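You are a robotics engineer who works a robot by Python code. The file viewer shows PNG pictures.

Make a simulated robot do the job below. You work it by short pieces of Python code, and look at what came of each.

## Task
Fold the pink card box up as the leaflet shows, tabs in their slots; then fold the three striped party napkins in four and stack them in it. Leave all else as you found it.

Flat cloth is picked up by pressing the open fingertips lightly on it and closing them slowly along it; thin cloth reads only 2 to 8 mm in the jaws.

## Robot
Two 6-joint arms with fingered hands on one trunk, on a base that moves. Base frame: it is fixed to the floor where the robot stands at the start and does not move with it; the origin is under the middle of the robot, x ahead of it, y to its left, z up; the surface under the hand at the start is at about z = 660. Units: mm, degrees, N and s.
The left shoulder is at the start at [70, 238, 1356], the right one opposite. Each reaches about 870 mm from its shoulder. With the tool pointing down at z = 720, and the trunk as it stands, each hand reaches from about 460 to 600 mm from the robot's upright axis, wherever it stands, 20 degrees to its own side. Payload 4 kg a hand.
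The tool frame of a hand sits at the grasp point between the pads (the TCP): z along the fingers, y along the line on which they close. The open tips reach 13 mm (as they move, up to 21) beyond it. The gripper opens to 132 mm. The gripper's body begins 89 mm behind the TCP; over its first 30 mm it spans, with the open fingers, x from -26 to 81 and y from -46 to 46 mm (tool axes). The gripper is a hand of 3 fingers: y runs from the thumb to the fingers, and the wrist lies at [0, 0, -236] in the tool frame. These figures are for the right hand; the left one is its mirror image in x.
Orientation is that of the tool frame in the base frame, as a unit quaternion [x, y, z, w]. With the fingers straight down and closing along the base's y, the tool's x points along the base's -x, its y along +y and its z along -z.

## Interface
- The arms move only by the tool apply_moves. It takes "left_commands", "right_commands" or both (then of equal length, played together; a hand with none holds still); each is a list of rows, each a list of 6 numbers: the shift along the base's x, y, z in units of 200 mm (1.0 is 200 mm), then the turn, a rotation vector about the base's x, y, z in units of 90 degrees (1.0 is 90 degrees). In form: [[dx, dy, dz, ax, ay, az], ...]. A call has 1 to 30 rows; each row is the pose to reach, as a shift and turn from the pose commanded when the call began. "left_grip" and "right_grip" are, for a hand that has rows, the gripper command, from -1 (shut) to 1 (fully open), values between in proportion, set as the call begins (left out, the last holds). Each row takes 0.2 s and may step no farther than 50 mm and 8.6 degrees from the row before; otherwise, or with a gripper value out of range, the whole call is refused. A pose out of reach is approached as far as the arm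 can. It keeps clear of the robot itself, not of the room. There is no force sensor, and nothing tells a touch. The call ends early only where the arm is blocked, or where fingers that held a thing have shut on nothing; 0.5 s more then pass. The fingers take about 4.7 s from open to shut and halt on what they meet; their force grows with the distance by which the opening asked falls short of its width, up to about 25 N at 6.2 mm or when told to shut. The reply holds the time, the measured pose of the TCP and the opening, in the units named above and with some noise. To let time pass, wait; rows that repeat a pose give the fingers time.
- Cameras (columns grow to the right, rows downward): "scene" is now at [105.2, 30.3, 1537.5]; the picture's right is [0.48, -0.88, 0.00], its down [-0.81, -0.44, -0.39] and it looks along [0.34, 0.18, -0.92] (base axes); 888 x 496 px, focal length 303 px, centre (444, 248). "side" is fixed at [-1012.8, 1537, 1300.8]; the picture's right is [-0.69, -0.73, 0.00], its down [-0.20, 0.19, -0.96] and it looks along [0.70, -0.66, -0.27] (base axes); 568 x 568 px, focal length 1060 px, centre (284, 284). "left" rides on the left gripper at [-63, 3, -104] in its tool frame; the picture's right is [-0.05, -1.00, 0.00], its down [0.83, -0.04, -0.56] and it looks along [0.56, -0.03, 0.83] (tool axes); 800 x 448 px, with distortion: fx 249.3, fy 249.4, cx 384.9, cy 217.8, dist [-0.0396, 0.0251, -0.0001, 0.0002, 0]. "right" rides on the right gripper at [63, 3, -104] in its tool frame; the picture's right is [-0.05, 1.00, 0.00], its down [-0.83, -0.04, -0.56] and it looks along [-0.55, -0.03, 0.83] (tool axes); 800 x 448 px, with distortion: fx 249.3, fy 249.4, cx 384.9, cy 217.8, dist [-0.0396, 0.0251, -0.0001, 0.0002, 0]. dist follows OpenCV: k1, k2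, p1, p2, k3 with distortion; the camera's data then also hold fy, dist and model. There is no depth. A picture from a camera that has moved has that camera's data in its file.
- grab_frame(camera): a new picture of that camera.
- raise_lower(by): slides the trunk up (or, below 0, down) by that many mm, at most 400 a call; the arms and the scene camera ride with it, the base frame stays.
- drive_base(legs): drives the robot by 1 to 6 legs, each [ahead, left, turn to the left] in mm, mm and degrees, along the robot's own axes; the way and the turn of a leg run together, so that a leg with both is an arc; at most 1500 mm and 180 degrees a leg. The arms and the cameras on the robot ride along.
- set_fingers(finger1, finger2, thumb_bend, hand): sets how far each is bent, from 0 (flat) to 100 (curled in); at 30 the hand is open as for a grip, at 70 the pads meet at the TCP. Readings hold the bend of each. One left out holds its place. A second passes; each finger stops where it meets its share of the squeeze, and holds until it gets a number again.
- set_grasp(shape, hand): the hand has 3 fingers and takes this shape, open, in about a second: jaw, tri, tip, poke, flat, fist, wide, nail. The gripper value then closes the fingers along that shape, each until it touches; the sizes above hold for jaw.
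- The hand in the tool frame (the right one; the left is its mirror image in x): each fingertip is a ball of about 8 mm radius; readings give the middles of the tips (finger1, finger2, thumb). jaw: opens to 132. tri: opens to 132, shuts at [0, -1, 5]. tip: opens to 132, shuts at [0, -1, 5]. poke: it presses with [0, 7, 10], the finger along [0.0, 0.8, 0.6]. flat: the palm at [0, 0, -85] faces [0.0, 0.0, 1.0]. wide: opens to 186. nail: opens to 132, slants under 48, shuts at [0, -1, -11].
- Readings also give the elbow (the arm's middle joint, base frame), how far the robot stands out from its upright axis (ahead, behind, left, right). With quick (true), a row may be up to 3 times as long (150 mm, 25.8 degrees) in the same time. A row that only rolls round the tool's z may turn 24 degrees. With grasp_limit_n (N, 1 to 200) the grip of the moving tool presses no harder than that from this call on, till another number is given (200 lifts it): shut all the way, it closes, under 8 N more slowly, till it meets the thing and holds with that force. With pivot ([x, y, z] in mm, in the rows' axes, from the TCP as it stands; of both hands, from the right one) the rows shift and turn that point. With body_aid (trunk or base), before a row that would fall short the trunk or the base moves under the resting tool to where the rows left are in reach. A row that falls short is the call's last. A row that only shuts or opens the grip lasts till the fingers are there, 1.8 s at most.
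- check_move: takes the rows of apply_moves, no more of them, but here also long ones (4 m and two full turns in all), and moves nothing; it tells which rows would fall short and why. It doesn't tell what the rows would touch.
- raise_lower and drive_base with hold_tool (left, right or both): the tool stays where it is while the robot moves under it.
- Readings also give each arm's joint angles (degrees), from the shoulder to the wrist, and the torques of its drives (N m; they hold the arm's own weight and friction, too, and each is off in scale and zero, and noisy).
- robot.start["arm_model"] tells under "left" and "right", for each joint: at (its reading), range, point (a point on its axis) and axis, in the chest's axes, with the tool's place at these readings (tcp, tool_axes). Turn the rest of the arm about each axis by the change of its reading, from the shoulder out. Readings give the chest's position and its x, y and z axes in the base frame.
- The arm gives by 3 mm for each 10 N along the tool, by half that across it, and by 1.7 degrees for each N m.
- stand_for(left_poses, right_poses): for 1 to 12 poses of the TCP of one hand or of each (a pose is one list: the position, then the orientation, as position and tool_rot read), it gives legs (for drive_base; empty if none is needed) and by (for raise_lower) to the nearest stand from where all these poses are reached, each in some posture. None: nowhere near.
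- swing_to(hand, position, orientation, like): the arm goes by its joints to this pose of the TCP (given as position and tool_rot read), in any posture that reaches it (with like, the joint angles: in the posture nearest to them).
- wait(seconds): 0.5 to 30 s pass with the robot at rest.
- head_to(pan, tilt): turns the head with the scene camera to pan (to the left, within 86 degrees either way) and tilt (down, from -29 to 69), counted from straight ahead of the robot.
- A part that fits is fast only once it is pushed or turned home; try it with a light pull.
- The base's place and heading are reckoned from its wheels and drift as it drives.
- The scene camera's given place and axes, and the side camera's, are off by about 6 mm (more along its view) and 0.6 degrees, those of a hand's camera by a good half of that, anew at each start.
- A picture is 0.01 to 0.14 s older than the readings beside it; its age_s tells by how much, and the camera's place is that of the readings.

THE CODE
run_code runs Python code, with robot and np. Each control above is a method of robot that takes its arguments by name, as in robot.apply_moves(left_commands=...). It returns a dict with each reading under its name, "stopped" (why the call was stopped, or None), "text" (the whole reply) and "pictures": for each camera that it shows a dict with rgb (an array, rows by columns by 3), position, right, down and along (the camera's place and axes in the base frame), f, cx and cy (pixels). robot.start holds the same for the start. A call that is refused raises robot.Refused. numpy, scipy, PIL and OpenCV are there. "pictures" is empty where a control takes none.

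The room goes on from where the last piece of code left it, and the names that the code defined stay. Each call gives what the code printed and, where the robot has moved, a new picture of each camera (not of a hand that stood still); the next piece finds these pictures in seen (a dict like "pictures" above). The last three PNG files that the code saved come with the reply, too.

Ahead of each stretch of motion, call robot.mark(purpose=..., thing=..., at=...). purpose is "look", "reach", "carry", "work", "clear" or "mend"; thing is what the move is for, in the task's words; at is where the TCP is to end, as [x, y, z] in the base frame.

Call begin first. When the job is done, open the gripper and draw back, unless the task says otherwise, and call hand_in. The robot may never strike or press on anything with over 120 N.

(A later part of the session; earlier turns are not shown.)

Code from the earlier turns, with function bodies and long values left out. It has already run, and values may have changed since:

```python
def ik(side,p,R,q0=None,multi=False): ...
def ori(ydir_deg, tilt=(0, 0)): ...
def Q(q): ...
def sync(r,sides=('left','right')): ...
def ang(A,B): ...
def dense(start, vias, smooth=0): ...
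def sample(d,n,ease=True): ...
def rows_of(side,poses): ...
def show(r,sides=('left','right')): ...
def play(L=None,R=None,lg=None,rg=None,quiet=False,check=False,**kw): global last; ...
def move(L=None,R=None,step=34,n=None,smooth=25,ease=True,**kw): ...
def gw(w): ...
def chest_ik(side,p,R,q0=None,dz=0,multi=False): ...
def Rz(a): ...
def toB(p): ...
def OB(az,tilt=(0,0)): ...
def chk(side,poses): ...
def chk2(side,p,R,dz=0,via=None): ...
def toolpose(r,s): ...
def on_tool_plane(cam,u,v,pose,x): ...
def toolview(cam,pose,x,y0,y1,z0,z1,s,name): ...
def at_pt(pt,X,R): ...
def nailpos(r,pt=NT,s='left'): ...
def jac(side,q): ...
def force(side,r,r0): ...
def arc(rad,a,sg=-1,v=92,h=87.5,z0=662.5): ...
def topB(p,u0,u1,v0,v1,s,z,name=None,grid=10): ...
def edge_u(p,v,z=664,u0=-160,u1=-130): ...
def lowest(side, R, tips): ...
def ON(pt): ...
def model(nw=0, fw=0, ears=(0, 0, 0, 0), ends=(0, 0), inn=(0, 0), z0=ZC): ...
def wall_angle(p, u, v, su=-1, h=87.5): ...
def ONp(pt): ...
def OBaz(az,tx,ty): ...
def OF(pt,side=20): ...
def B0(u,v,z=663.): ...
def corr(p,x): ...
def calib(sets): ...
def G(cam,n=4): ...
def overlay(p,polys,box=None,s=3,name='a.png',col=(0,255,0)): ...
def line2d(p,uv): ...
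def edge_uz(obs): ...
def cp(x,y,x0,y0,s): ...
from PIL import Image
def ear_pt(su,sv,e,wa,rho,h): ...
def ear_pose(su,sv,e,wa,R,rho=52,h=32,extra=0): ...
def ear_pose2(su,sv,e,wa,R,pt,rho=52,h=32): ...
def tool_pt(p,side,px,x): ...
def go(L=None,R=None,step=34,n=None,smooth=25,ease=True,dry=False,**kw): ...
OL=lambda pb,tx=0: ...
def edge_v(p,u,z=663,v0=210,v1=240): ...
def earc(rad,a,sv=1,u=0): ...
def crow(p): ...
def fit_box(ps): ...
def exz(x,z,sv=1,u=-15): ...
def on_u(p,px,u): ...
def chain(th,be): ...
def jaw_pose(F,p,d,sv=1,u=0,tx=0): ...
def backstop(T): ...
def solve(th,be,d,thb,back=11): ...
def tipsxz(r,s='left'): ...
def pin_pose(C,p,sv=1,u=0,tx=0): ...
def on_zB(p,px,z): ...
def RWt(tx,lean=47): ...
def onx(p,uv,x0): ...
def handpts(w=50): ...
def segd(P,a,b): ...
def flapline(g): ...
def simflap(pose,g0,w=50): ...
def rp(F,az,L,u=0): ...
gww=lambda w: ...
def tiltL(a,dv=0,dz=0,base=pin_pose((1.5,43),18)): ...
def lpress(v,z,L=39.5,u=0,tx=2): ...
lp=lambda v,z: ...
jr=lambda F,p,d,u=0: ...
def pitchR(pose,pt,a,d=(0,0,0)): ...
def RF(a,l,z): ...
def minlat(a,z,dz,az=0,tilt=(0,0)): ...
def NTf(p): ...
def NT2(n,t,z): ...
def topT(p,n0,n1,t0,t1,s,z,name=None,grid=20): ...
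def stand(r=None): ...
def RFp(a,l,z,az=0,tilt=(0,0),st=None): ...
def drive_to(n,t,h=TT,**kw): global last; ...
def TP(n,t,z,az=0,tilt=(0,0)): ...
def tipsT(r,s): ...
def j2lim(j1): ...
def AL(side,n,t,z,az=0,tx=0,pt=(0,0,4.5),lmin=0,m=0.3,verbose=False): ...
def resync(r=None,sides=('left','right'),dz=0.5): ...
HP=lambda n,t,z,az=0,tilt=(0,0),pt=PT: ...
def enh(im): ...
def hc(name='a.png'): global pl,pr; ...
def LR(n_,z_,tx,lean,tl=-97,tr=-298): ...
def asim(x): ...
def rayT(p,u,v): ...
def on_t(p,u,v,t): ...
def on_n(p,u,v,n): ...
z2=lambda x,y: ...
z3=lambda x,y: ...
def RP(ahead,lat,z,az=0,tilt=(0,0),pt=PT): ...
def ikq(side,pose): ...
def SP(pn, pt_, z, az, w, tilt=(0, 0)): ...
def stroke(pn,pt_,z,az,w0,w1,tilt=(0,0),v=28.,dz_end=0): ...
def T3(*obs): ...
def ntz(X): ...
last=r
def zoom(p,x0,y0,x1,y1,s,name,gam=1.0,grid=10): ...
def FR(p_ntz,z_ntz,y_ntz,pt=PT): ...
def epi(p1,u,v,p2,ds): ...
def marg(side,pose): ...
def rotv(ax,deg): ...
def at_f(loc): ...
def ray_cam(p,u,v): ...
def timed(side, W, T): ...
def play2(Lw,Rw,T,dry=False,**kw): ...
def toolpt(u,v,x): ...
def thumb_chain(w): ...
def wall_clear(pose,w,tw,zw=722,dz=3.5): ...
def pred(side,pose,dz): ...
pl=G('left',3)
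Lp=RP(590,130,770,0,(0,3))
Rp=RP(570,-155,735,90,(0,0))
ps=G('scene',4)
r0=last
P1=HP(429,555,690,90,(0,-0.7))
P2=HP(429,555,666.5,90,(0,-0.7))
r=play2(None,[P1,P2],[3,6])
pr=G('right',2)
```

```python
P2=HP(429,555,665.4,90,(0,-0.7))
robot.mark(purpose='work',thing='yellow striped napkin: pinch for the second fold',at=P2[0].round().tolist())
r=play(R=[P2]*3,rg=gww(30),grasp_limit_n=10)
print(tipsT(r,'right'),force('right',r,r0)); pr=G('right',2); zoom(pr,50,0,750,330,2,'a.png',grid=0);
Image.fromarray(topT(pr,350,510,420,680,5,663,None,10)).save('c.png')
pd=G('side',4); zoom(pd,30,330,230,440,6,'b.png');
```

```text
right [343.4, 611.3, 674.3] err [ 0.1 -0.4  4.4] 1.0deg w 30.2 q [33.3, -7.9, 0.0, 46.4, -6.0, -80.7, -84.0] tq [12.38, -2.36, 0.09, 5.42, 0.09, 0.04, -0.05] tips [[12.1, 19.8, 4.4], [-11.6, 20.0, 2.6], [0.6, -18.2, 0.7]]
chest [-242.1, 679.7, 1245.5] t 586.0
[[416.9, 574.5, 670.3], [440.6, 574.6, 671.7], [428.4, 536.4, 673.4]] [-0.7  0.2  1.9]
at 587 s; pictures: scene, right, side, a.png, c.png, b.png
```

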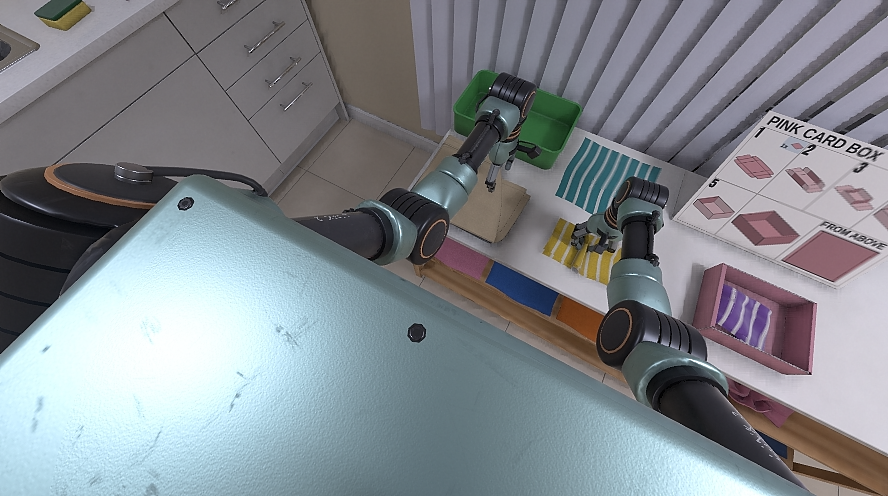

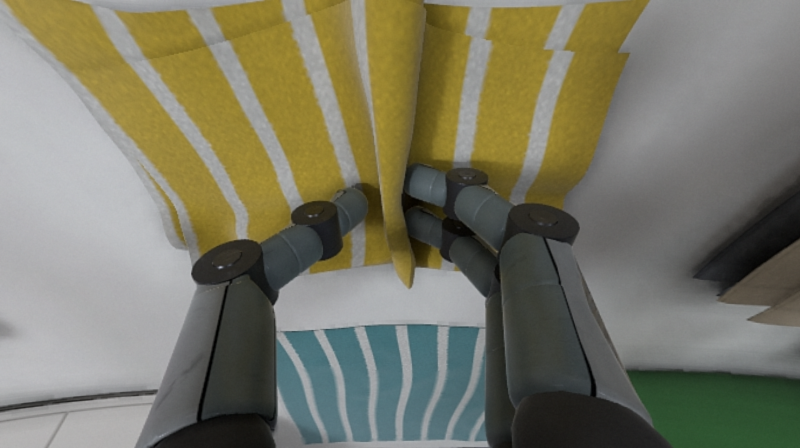

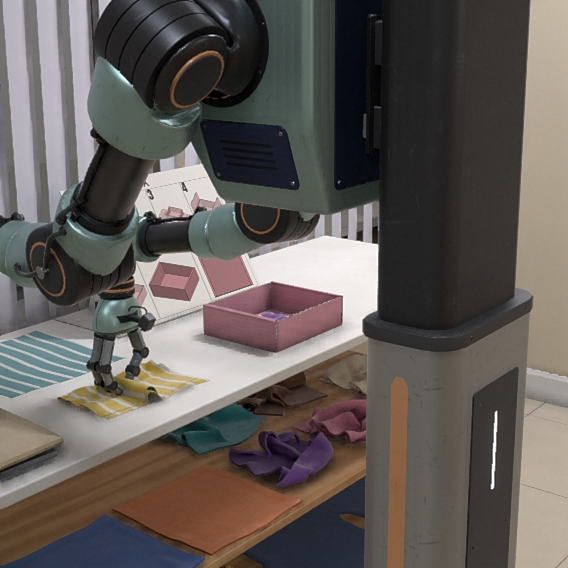

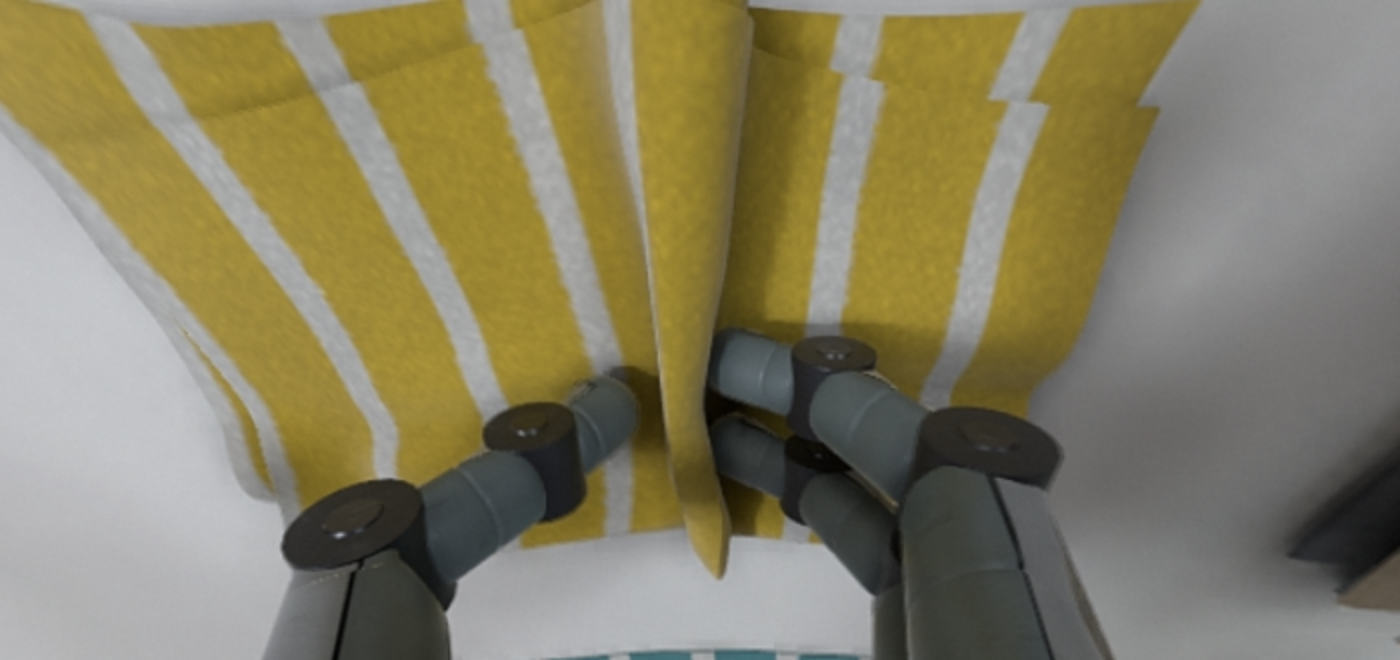

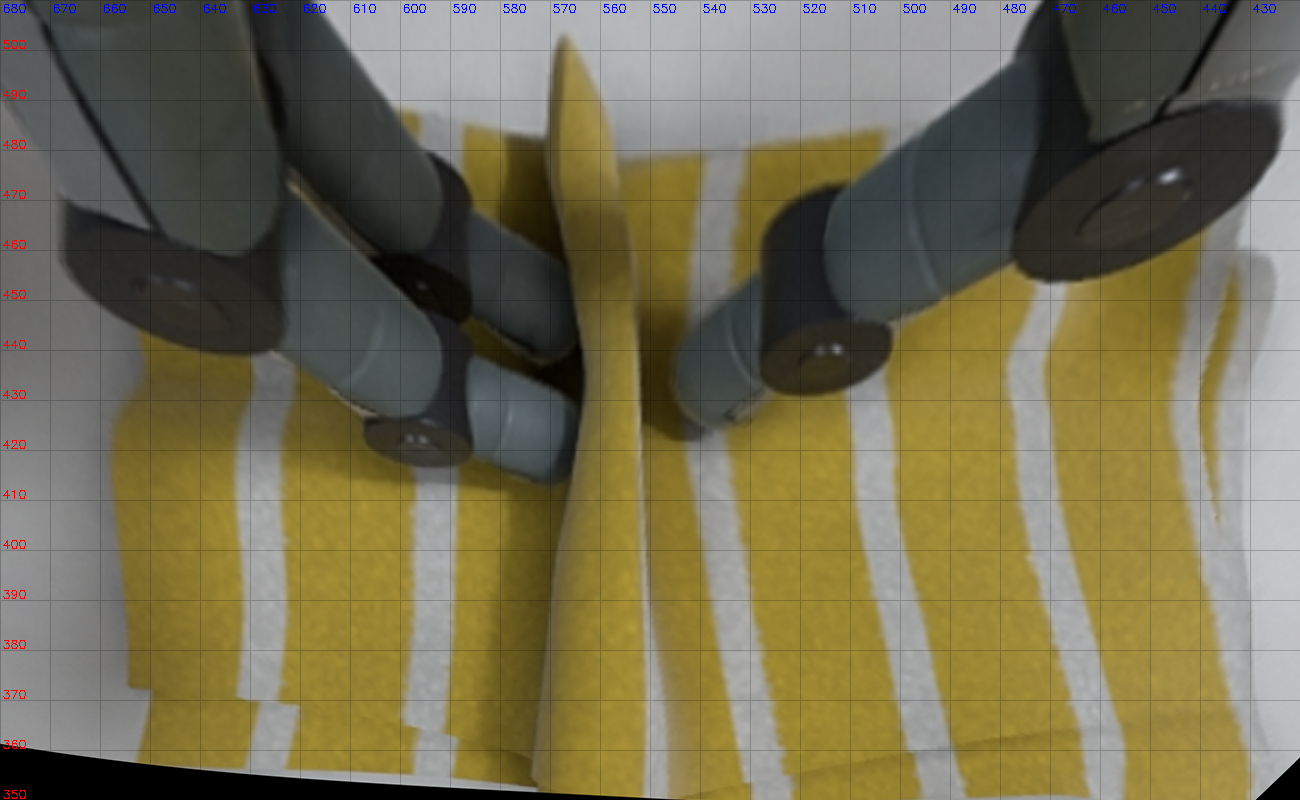

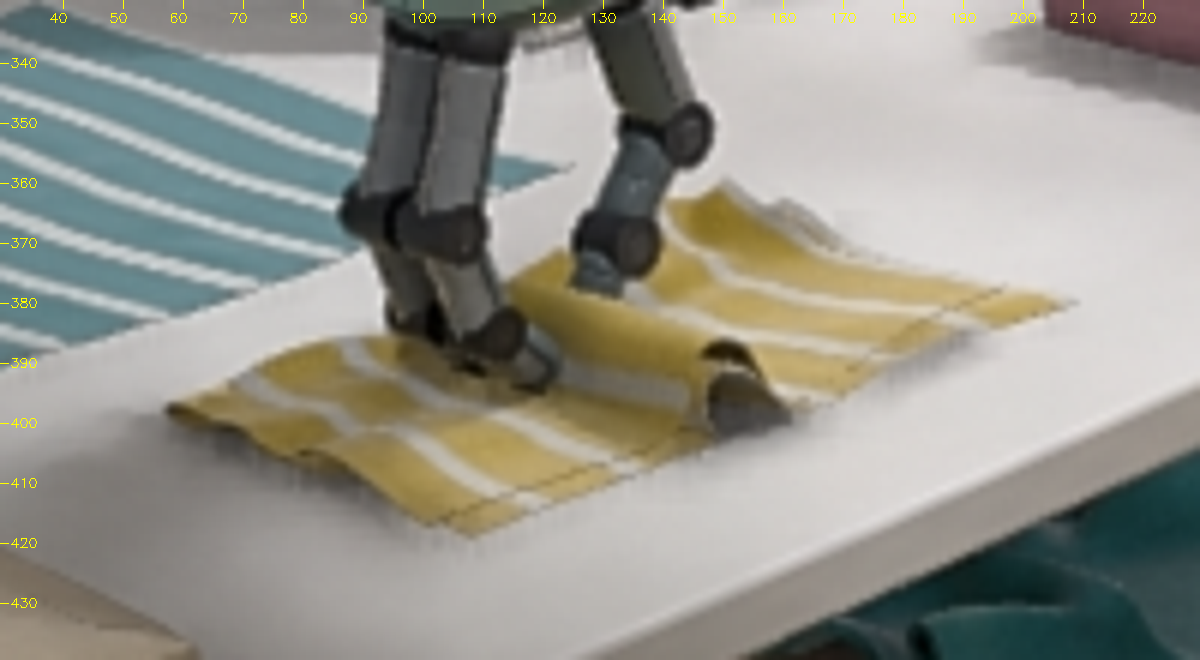

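```python
P3=HP(429,555,663.8,90,(0,-5))
r=play(R=[P3]); print(tipsT(r,'right'),force('right',r,r0))
r=play(R=[P3]*4,rg=-1,grasp_limit_n=10)
print(tipsT(r,'right'),force('right',r,r0)); pr=G('right',2); zoom(pr,50,0,750,330,2,'a.png',grid=0);
Image.fromarray(topT(pr,350,510,420,680,5,663,None,10)).save('c.png')
pd=G('side',4); zoom(pd,30,330,230,440,6,'b.png');
```

```text
right [344.2, 610.0, 676.1] err [ 0.8 -1.3  7.8] 0.9deg w 20.8 q [33.0, -6.1, 0.0, 47.2, -0.5, -80.8, -86.0] tq [10.02, -1.88, 0.13, 4.39, 0.36, 0.33, -0.09] tips [[12.7, 17.0, 4.9], [-12.3, 16.9, 5.4], [-0.2, -17.2, 2.4]]
chest [-243.5, 679.3, 1245.7] t 587.3
[[416.9, 570.5, 672.8], [441.9, 570.4, 671.9], [429.7, 536.2, 672.3]] [-1.7  0.1  7.4]
right [343.8, 610.9, 673.8] err [ 0.4 -0.4  5.5] 0.9deg w 8.6 q [32.9, -6.0, 0.0, 47.0, -0.1, -80.5, -86.1] tq [11.67, -1.22, -0.19, 5.12, 0.03, -0.11, -0.02] tips [[12.0, 8.1, 3.2], [-12.1, 8.2, 2.5], [-0.5, -6.1, 0.7]]
chest [-242.5, 679.7, 1245.7] t 588.9
[[417.3, 562.5, 671.5], [441.4, 562.5, 671.8], [429.8, 548.1, 672.6]] [-0.   1.6  2.5]
at 589 s; pictures: scene, right, side, a.png, c.png, b.png
```

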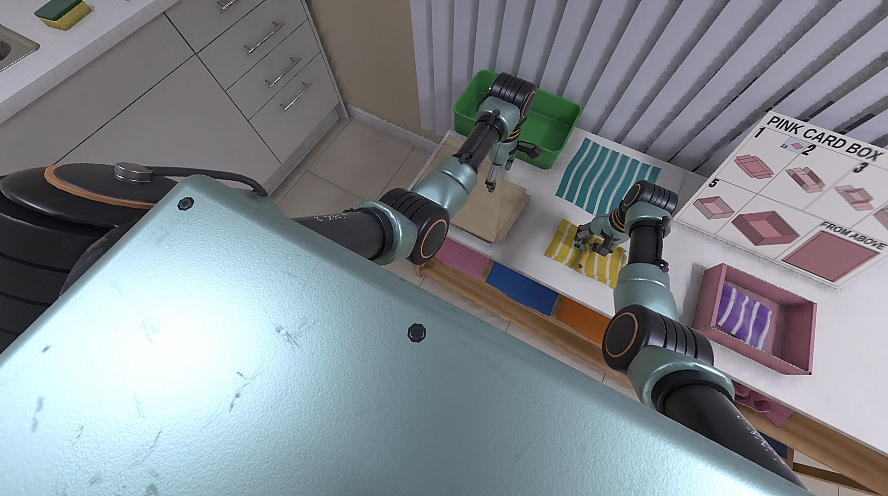

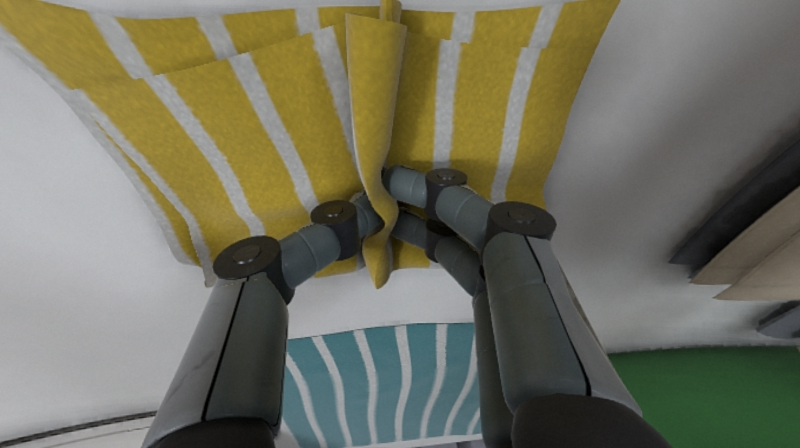

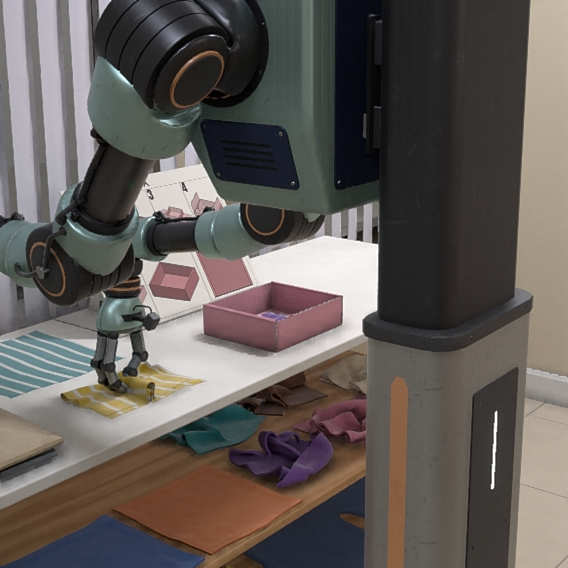

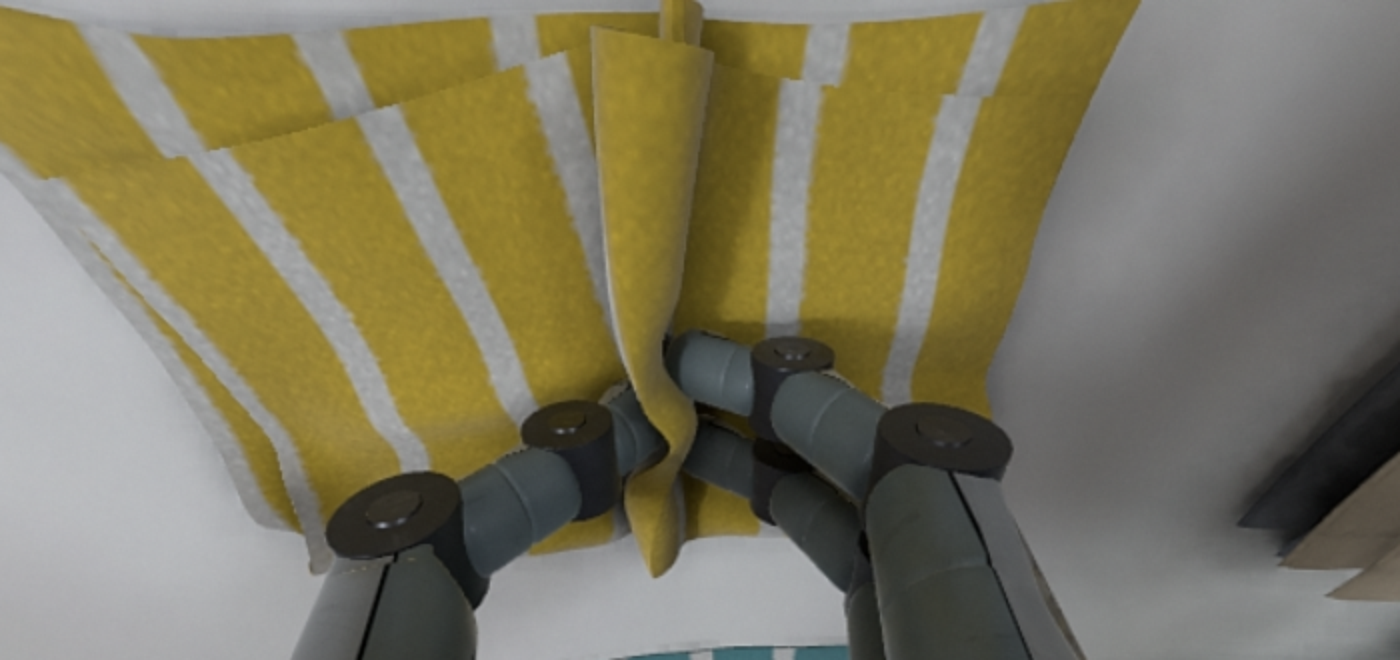

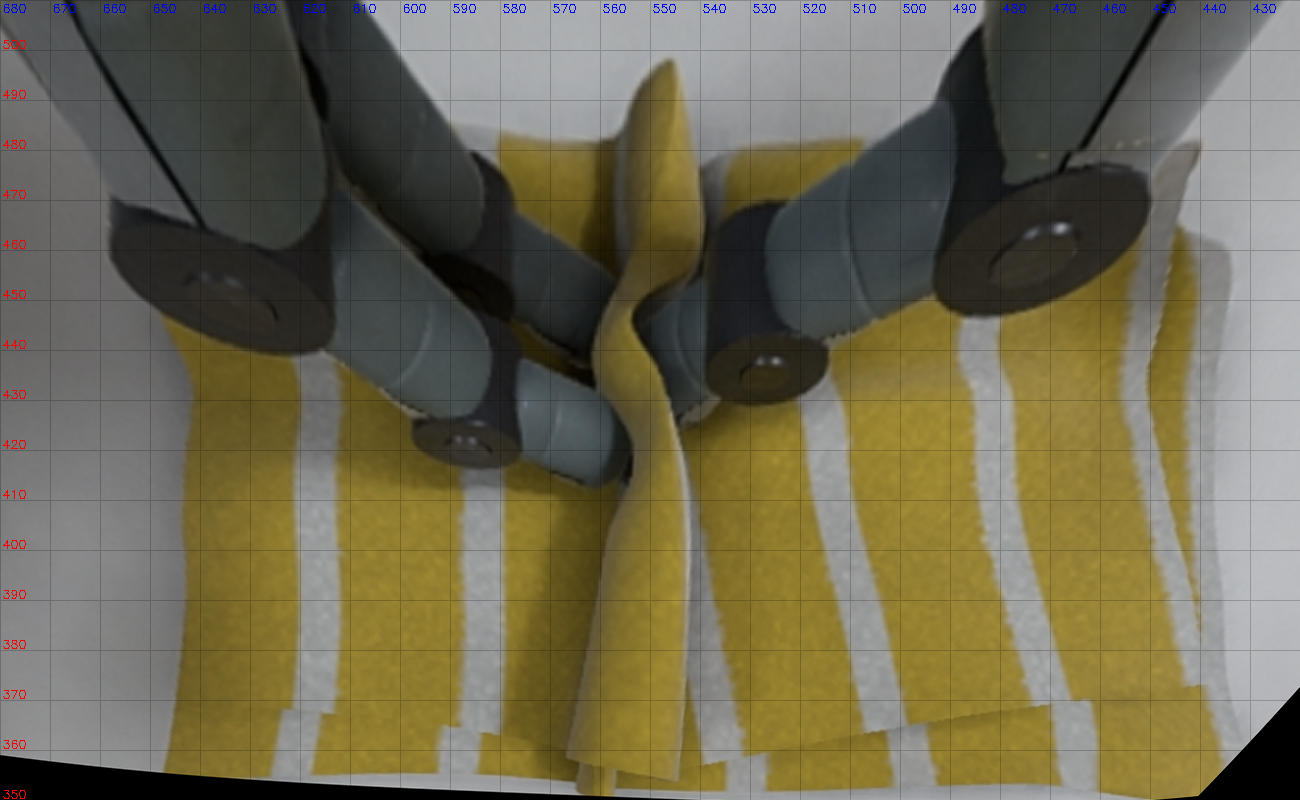

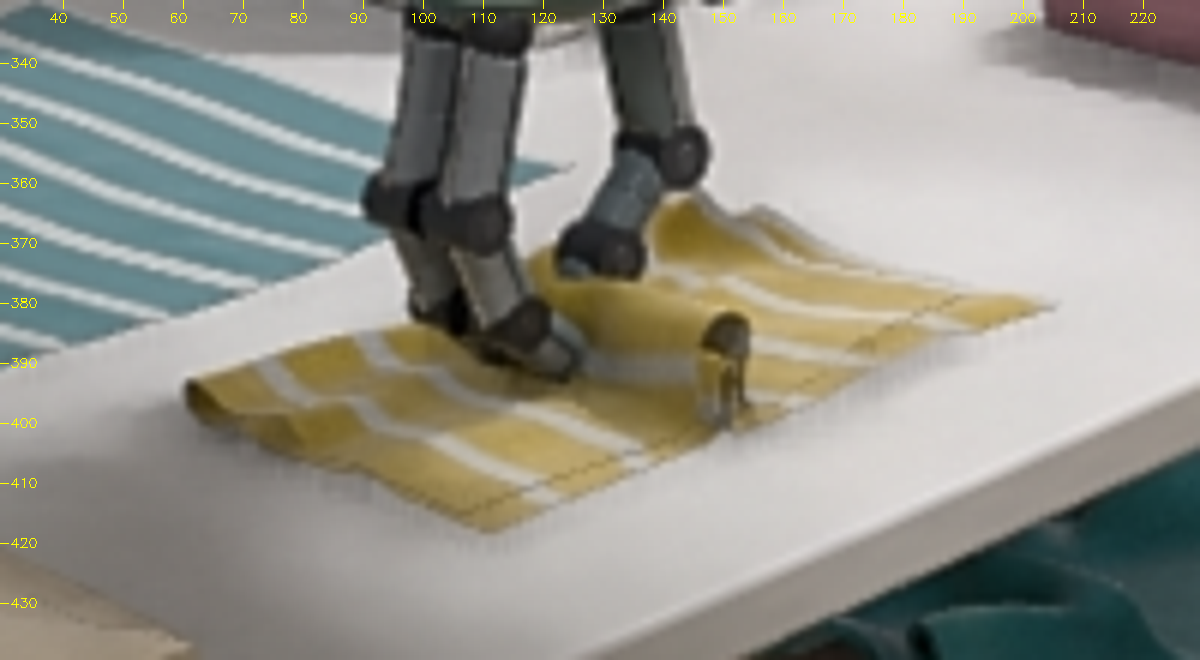

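```python
W=[HP(429,553,666.0,90,(0,6)),HP(429,547,666.5,90,(0,7)),HP(429,547,664.2,90,(0,-3))]
print([marg('right',w) for w in W])
robot.mark(purpose='mend',thing='yellow striped napkin: set the thumb on again',at=W[-1][0].round().tolist())
try:
    r=play2(None,W,[2,5,8],rg=gww(30))
except Exception as e: print(e)
print(tipsT(r,'right'),force('right',r,r0)); pr=G('right',2); zoom(pr,50,0,750,330,2,'a.png',grid=0);
Image.fromarray(topT(pr,350,510,420,680,5,663,None,10)).save('c.png')
```

```text
[(0.0, 2.9, [34.0, -10.0, 0.0, 43.0, -15.0, -78.0, -80.0]), (0.0, 3.1, [34.0, -10.0, 0.0, 43.0, -16.0, -79.0, -80.0]), (0.0, 6.6, [33.0, -6.0, 0.0, 46.0, -2.0, -79.0, -86.0])]
right [345.3, 602.2, 676.2] err [ 0.8 -1.4  7.5] 1.2deg w 30.8 q [33.2, -6.1, 0.0, 47.1, -2.6, -81.2, -85.5] tq [9.84, -2.5, -0.06, 3.78, 0.13, 0.0, -0.03] tips [[11.8, 23.6, 4.7], [-10.7, 25.3, 6.1], [0.3, -23.9, 2.6]]
chest [-243.3, 679.4, 1245.7] t 591.1
[[417.7, 569.1, 672.8], [440.2, 570.8, 671.0], [429.2, 521.5, 672.6]] [-0.4 -0.3  6.8]
at 591 s; pictures: scene, right, side, a.png, c.png
```

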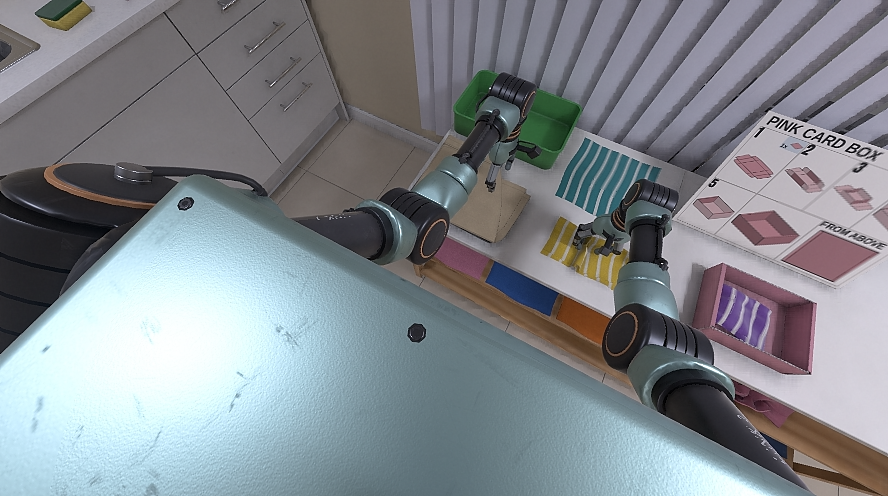

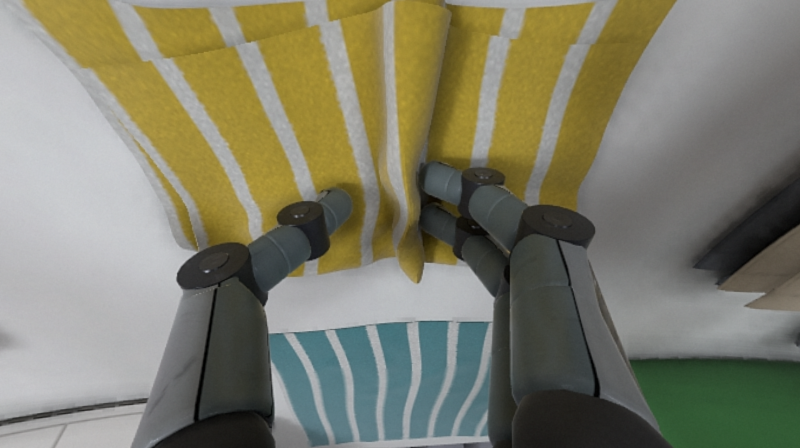

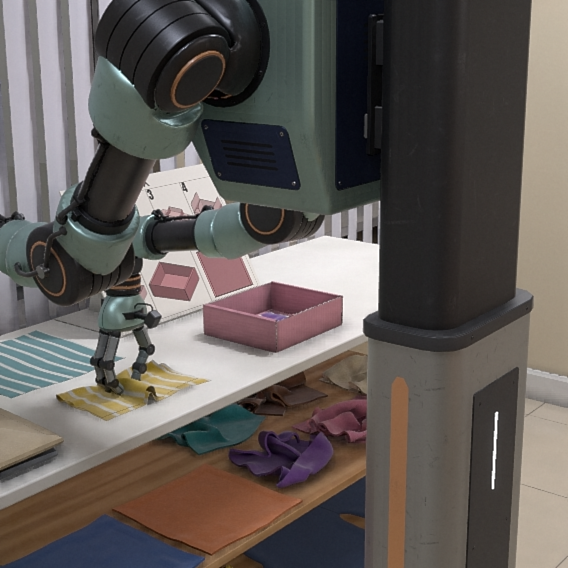

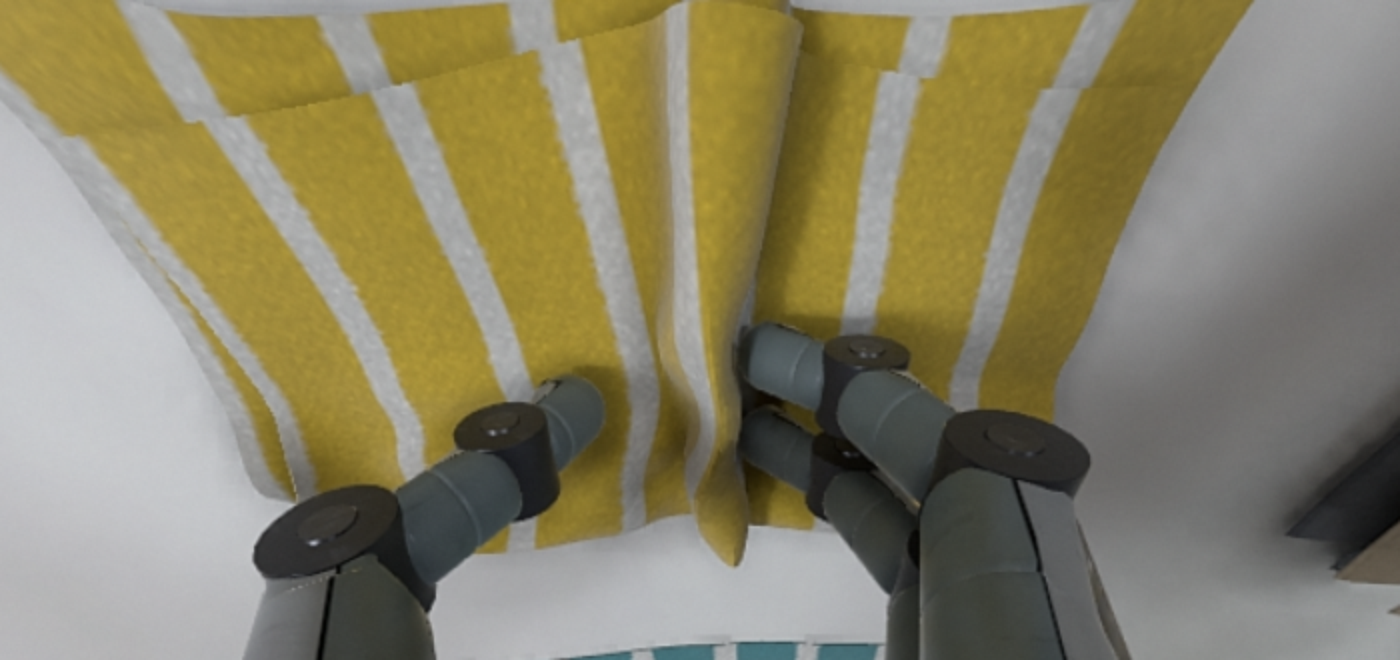

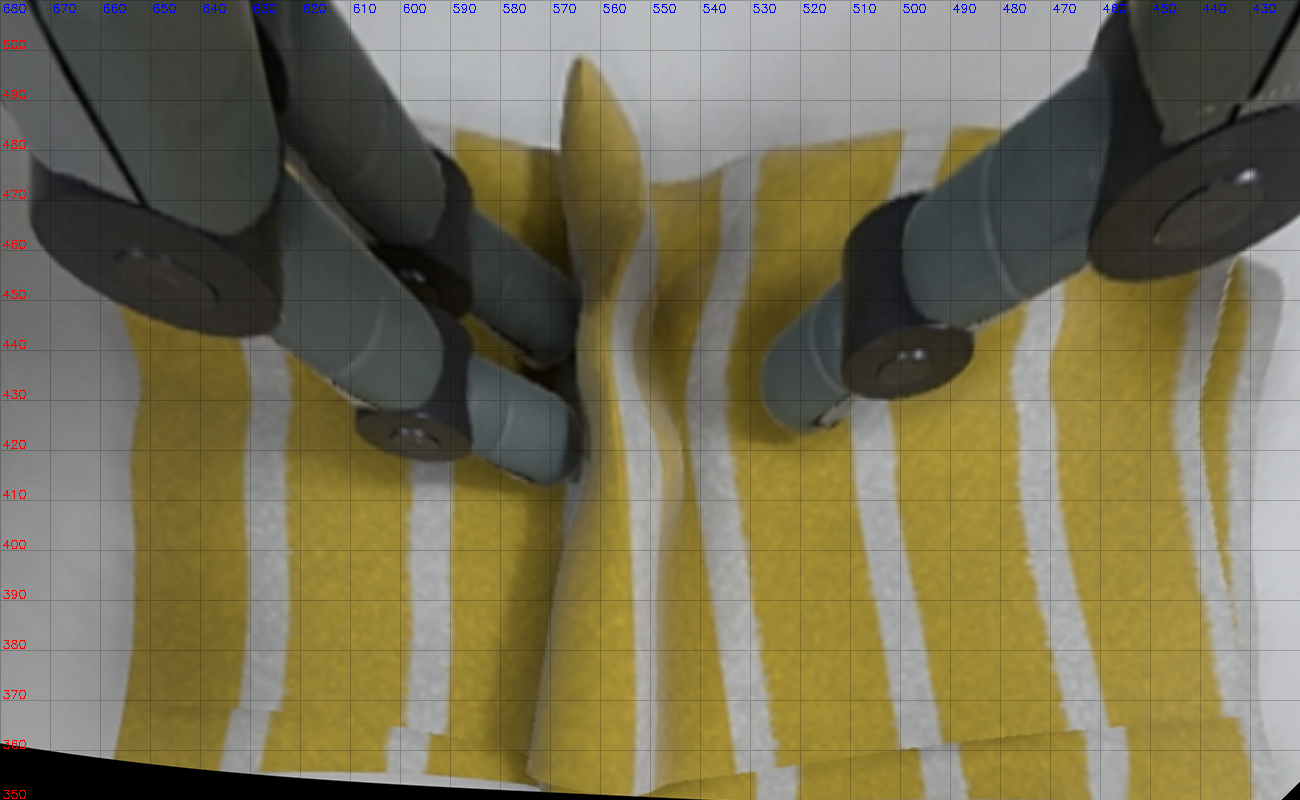

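```python
W=[HP(429,549,664.2,90,(0,-4)),HP(429,552,663.8,90,(0,-5))]
robot.mark(purpose='work',thing='yellow striped napkin: pinch for the second fold',at=W[-1][0].round().tolist())
r=play2(None,W,[3,8],rg=-1,grasp_limit_n=10)
print(tipsT(r,'right'),force('right',r,r0)); pr=G('right',2); zoom(pr,50,0,750,330,2,'a.png',grid=0);
Image.fromarray(topT(pr,350,510,420,680,5,663,None,10)).save('c.png')
pd=G('side',4); zoom(pd,30,330,230,440,6,'b.png');
```

```text
right [345.1, 606.8, 676.7] err [ 1.3 -1.6  8.4] 1.0deg w 0.0 q [32.9, -5.8, 0.0, 47.6, -0.3, -81.0, -86.0] tq [8.87, -1.15, -0.15, 3.14, 0.11, 0.09, -0.06] tips [[11.9, 6.3, 5.5], [-11.6, 3.6, 6.2], [-0.2, -11.6, 4.2]]
chest [-243.4, 679.6, 1245.6] t 593.2
[[418.1, 556.6, 671.9], [441.6, 553.9, 670.6], [430.1, 538.6, 671.6]] [-0.9  1.   9.3]
at 593 s; pictures: scene, right, side, a.png, c.png, b.png
```

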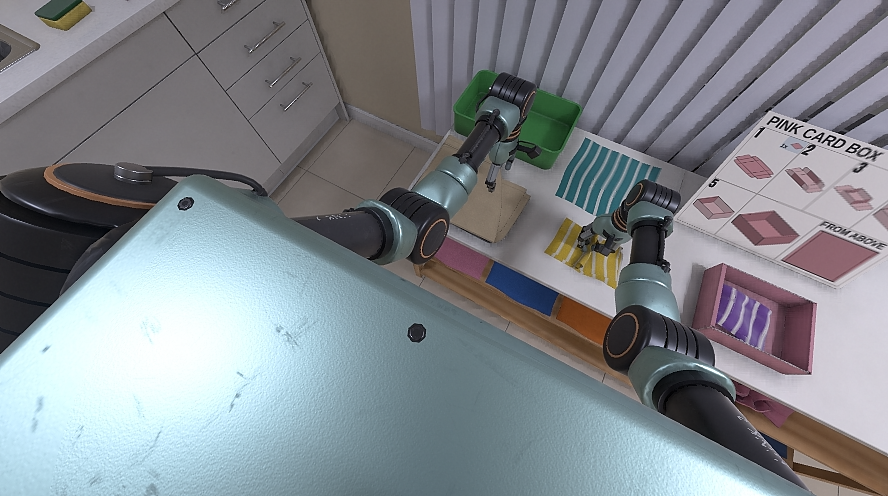

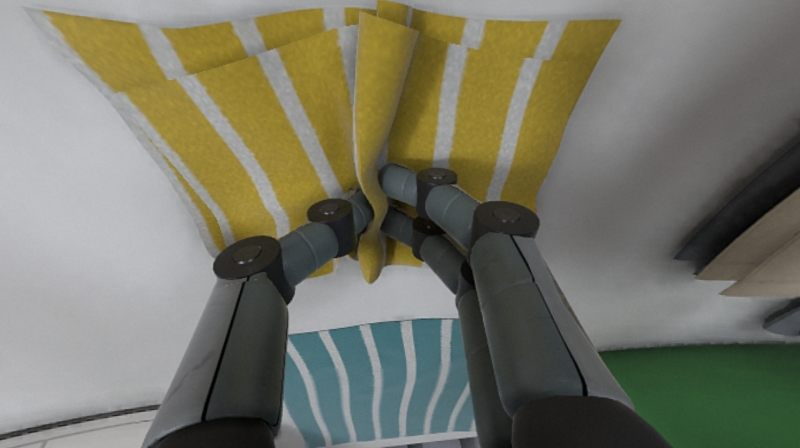

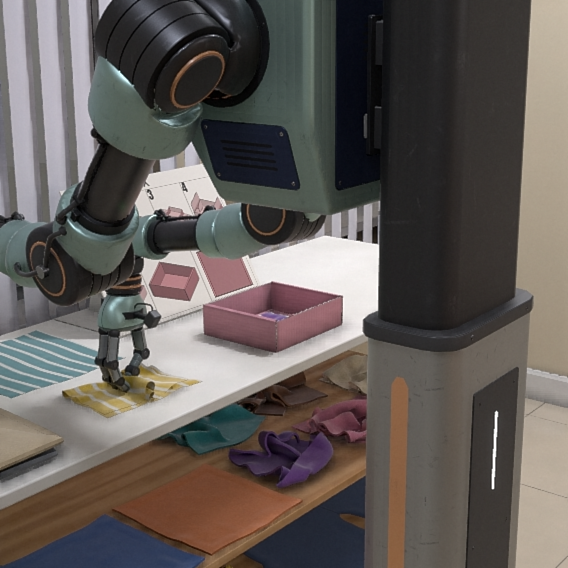

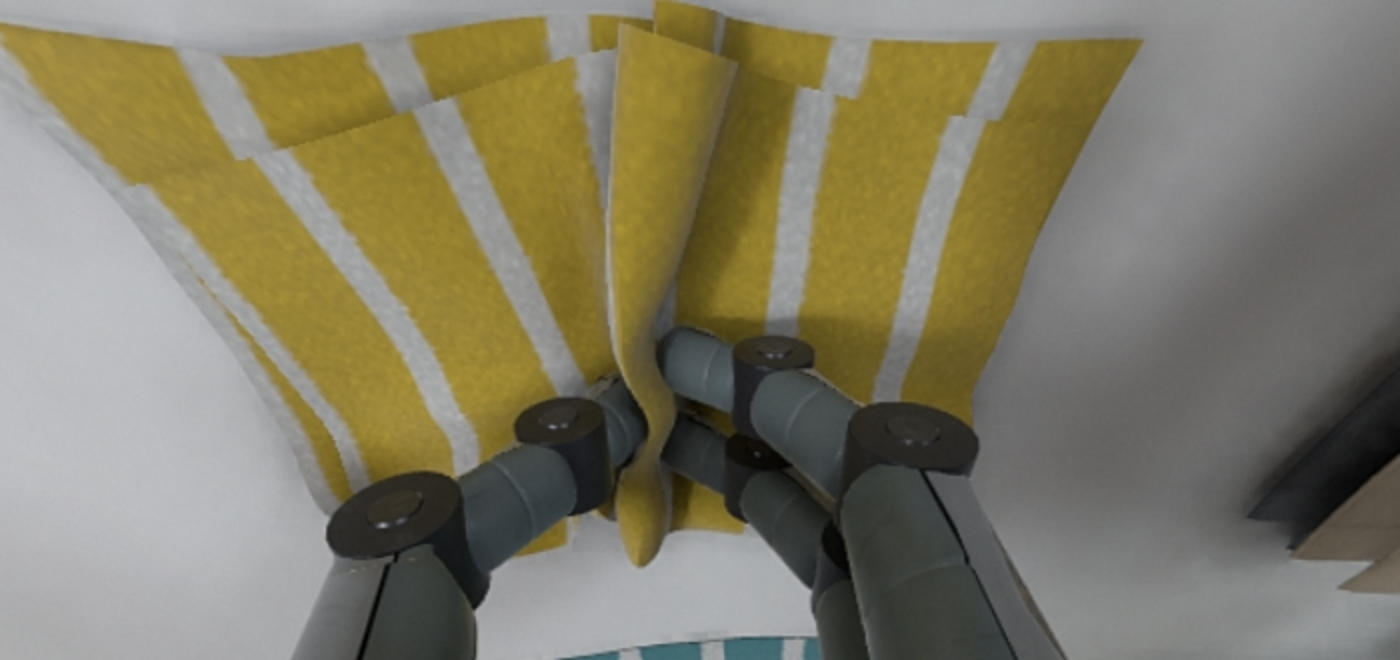

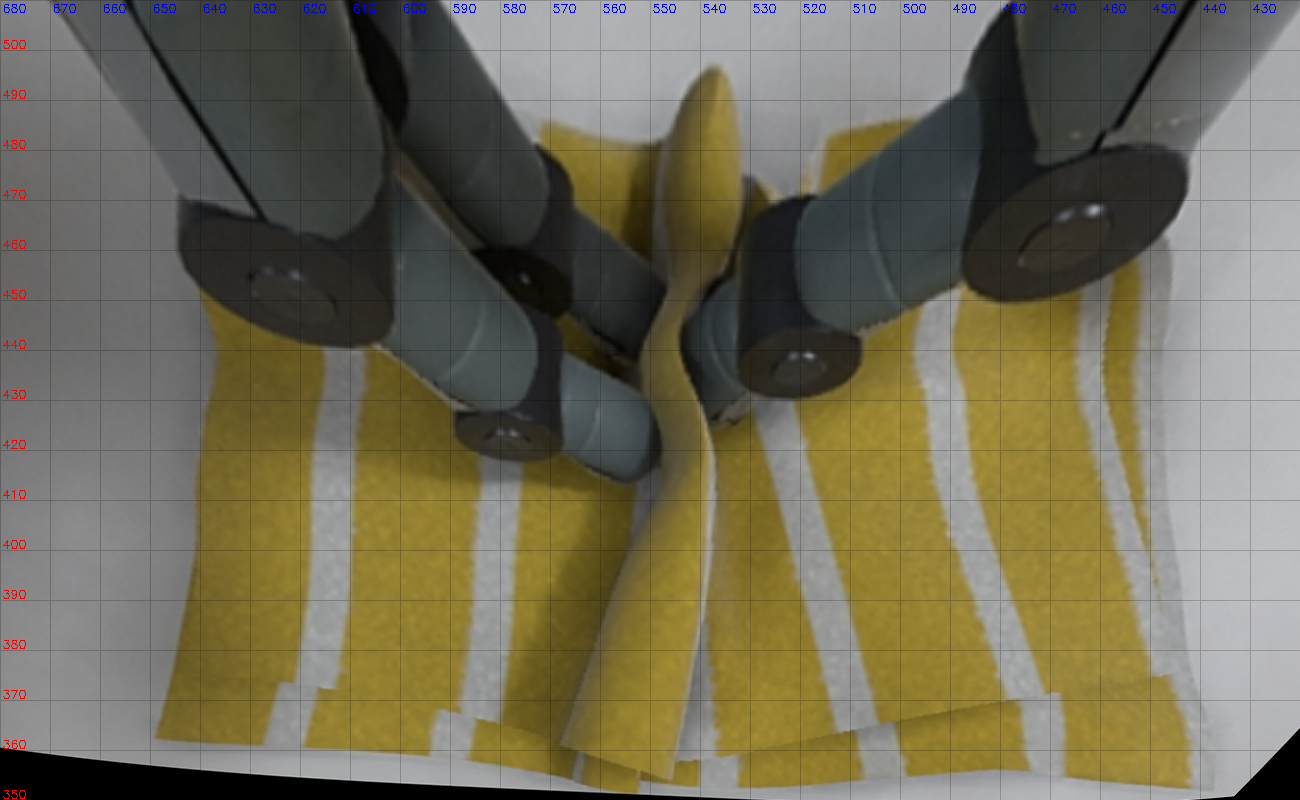

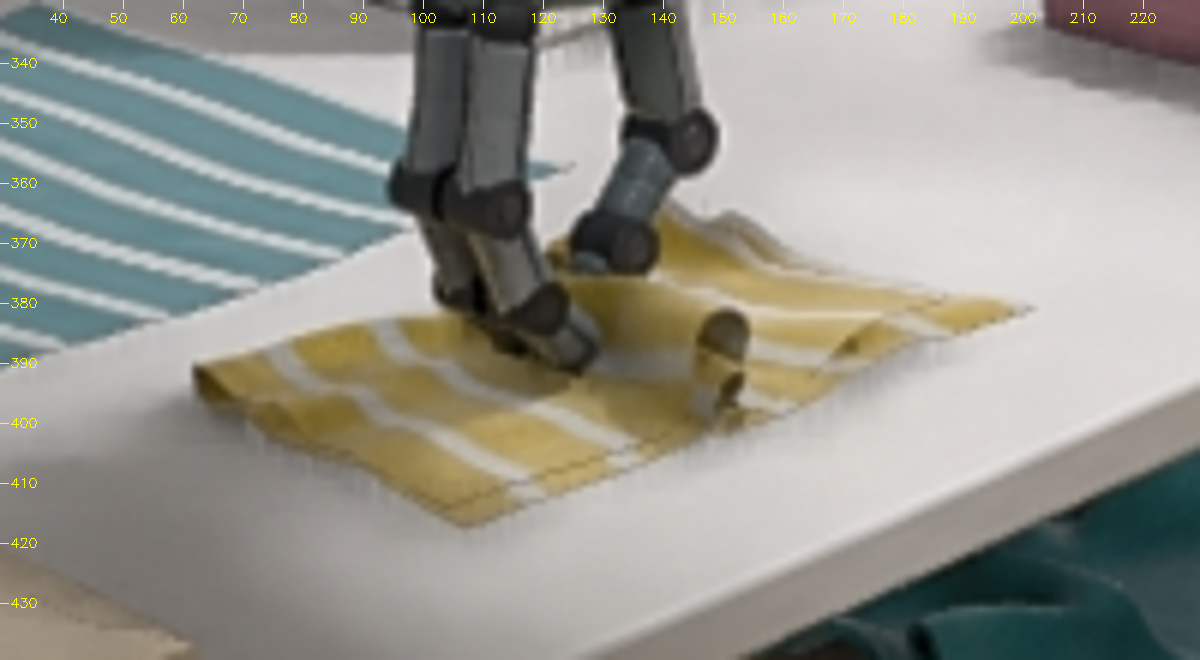

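```python
W=[HP(429,551,720,90,(0,-3)),HP(430,551,800,90,(-2,-4)),HP(433,551,848,90,(-5,-5))]
print([marg('right',w) for w in W])
robot.mark(purpose='carry',thing='yellow striped napkin',at=W[-1][0].round().tolist())
r=play2(None,W,[4,8,11]); print(tipsT(r,'right'))
pr=G('right',2); zoom(pr,150,0,650,330,3,'a.png',grid=0);
pd=G('side',4); zoom(pd,40,230,220,400,7,'b.png',gam=0.8);
ps=G('scene',4); zoom(ps,540,170,680,290,8,'c.png');
```

```text
[(0.0, 4.6, [30.0, -7.0, 0.0, 60.0, -3.0, -90.0, -86.0]), (0.0, 3.6, [29.0, -8.0, 0.0, 76.0, -3.0, -103.0, -86.0]), (0.0, 3.4, [30.0, -8.0, 0.0, 84.0, -3.0, -109.0, -87.0])]
right [347.9, 607.2, 857.0] err [ 0.4 -0.7  4.5] 1.0deg w 0.0 q [30.6, -8.3, 0.0, 84.3, -2.7, -110.5, -86.7] tq [12.78, -1.48, -0.07, 5.53, 0.06, 0.06, 0.01] tips [[11.7, 4.8, 5.1], [-11.6, 3.6, 6.2], [-0.7, -9.9, 3.6]]
chest [-242.0, 679.6, 1245.6] t 596.3
[[421.5, 555.1, 851.5], [444.9, 554.0, 852.0], [433.9, 540.3, 852.6]]
at 599 s; pictures: scene, right, side, a.png, b.png, c.png
```

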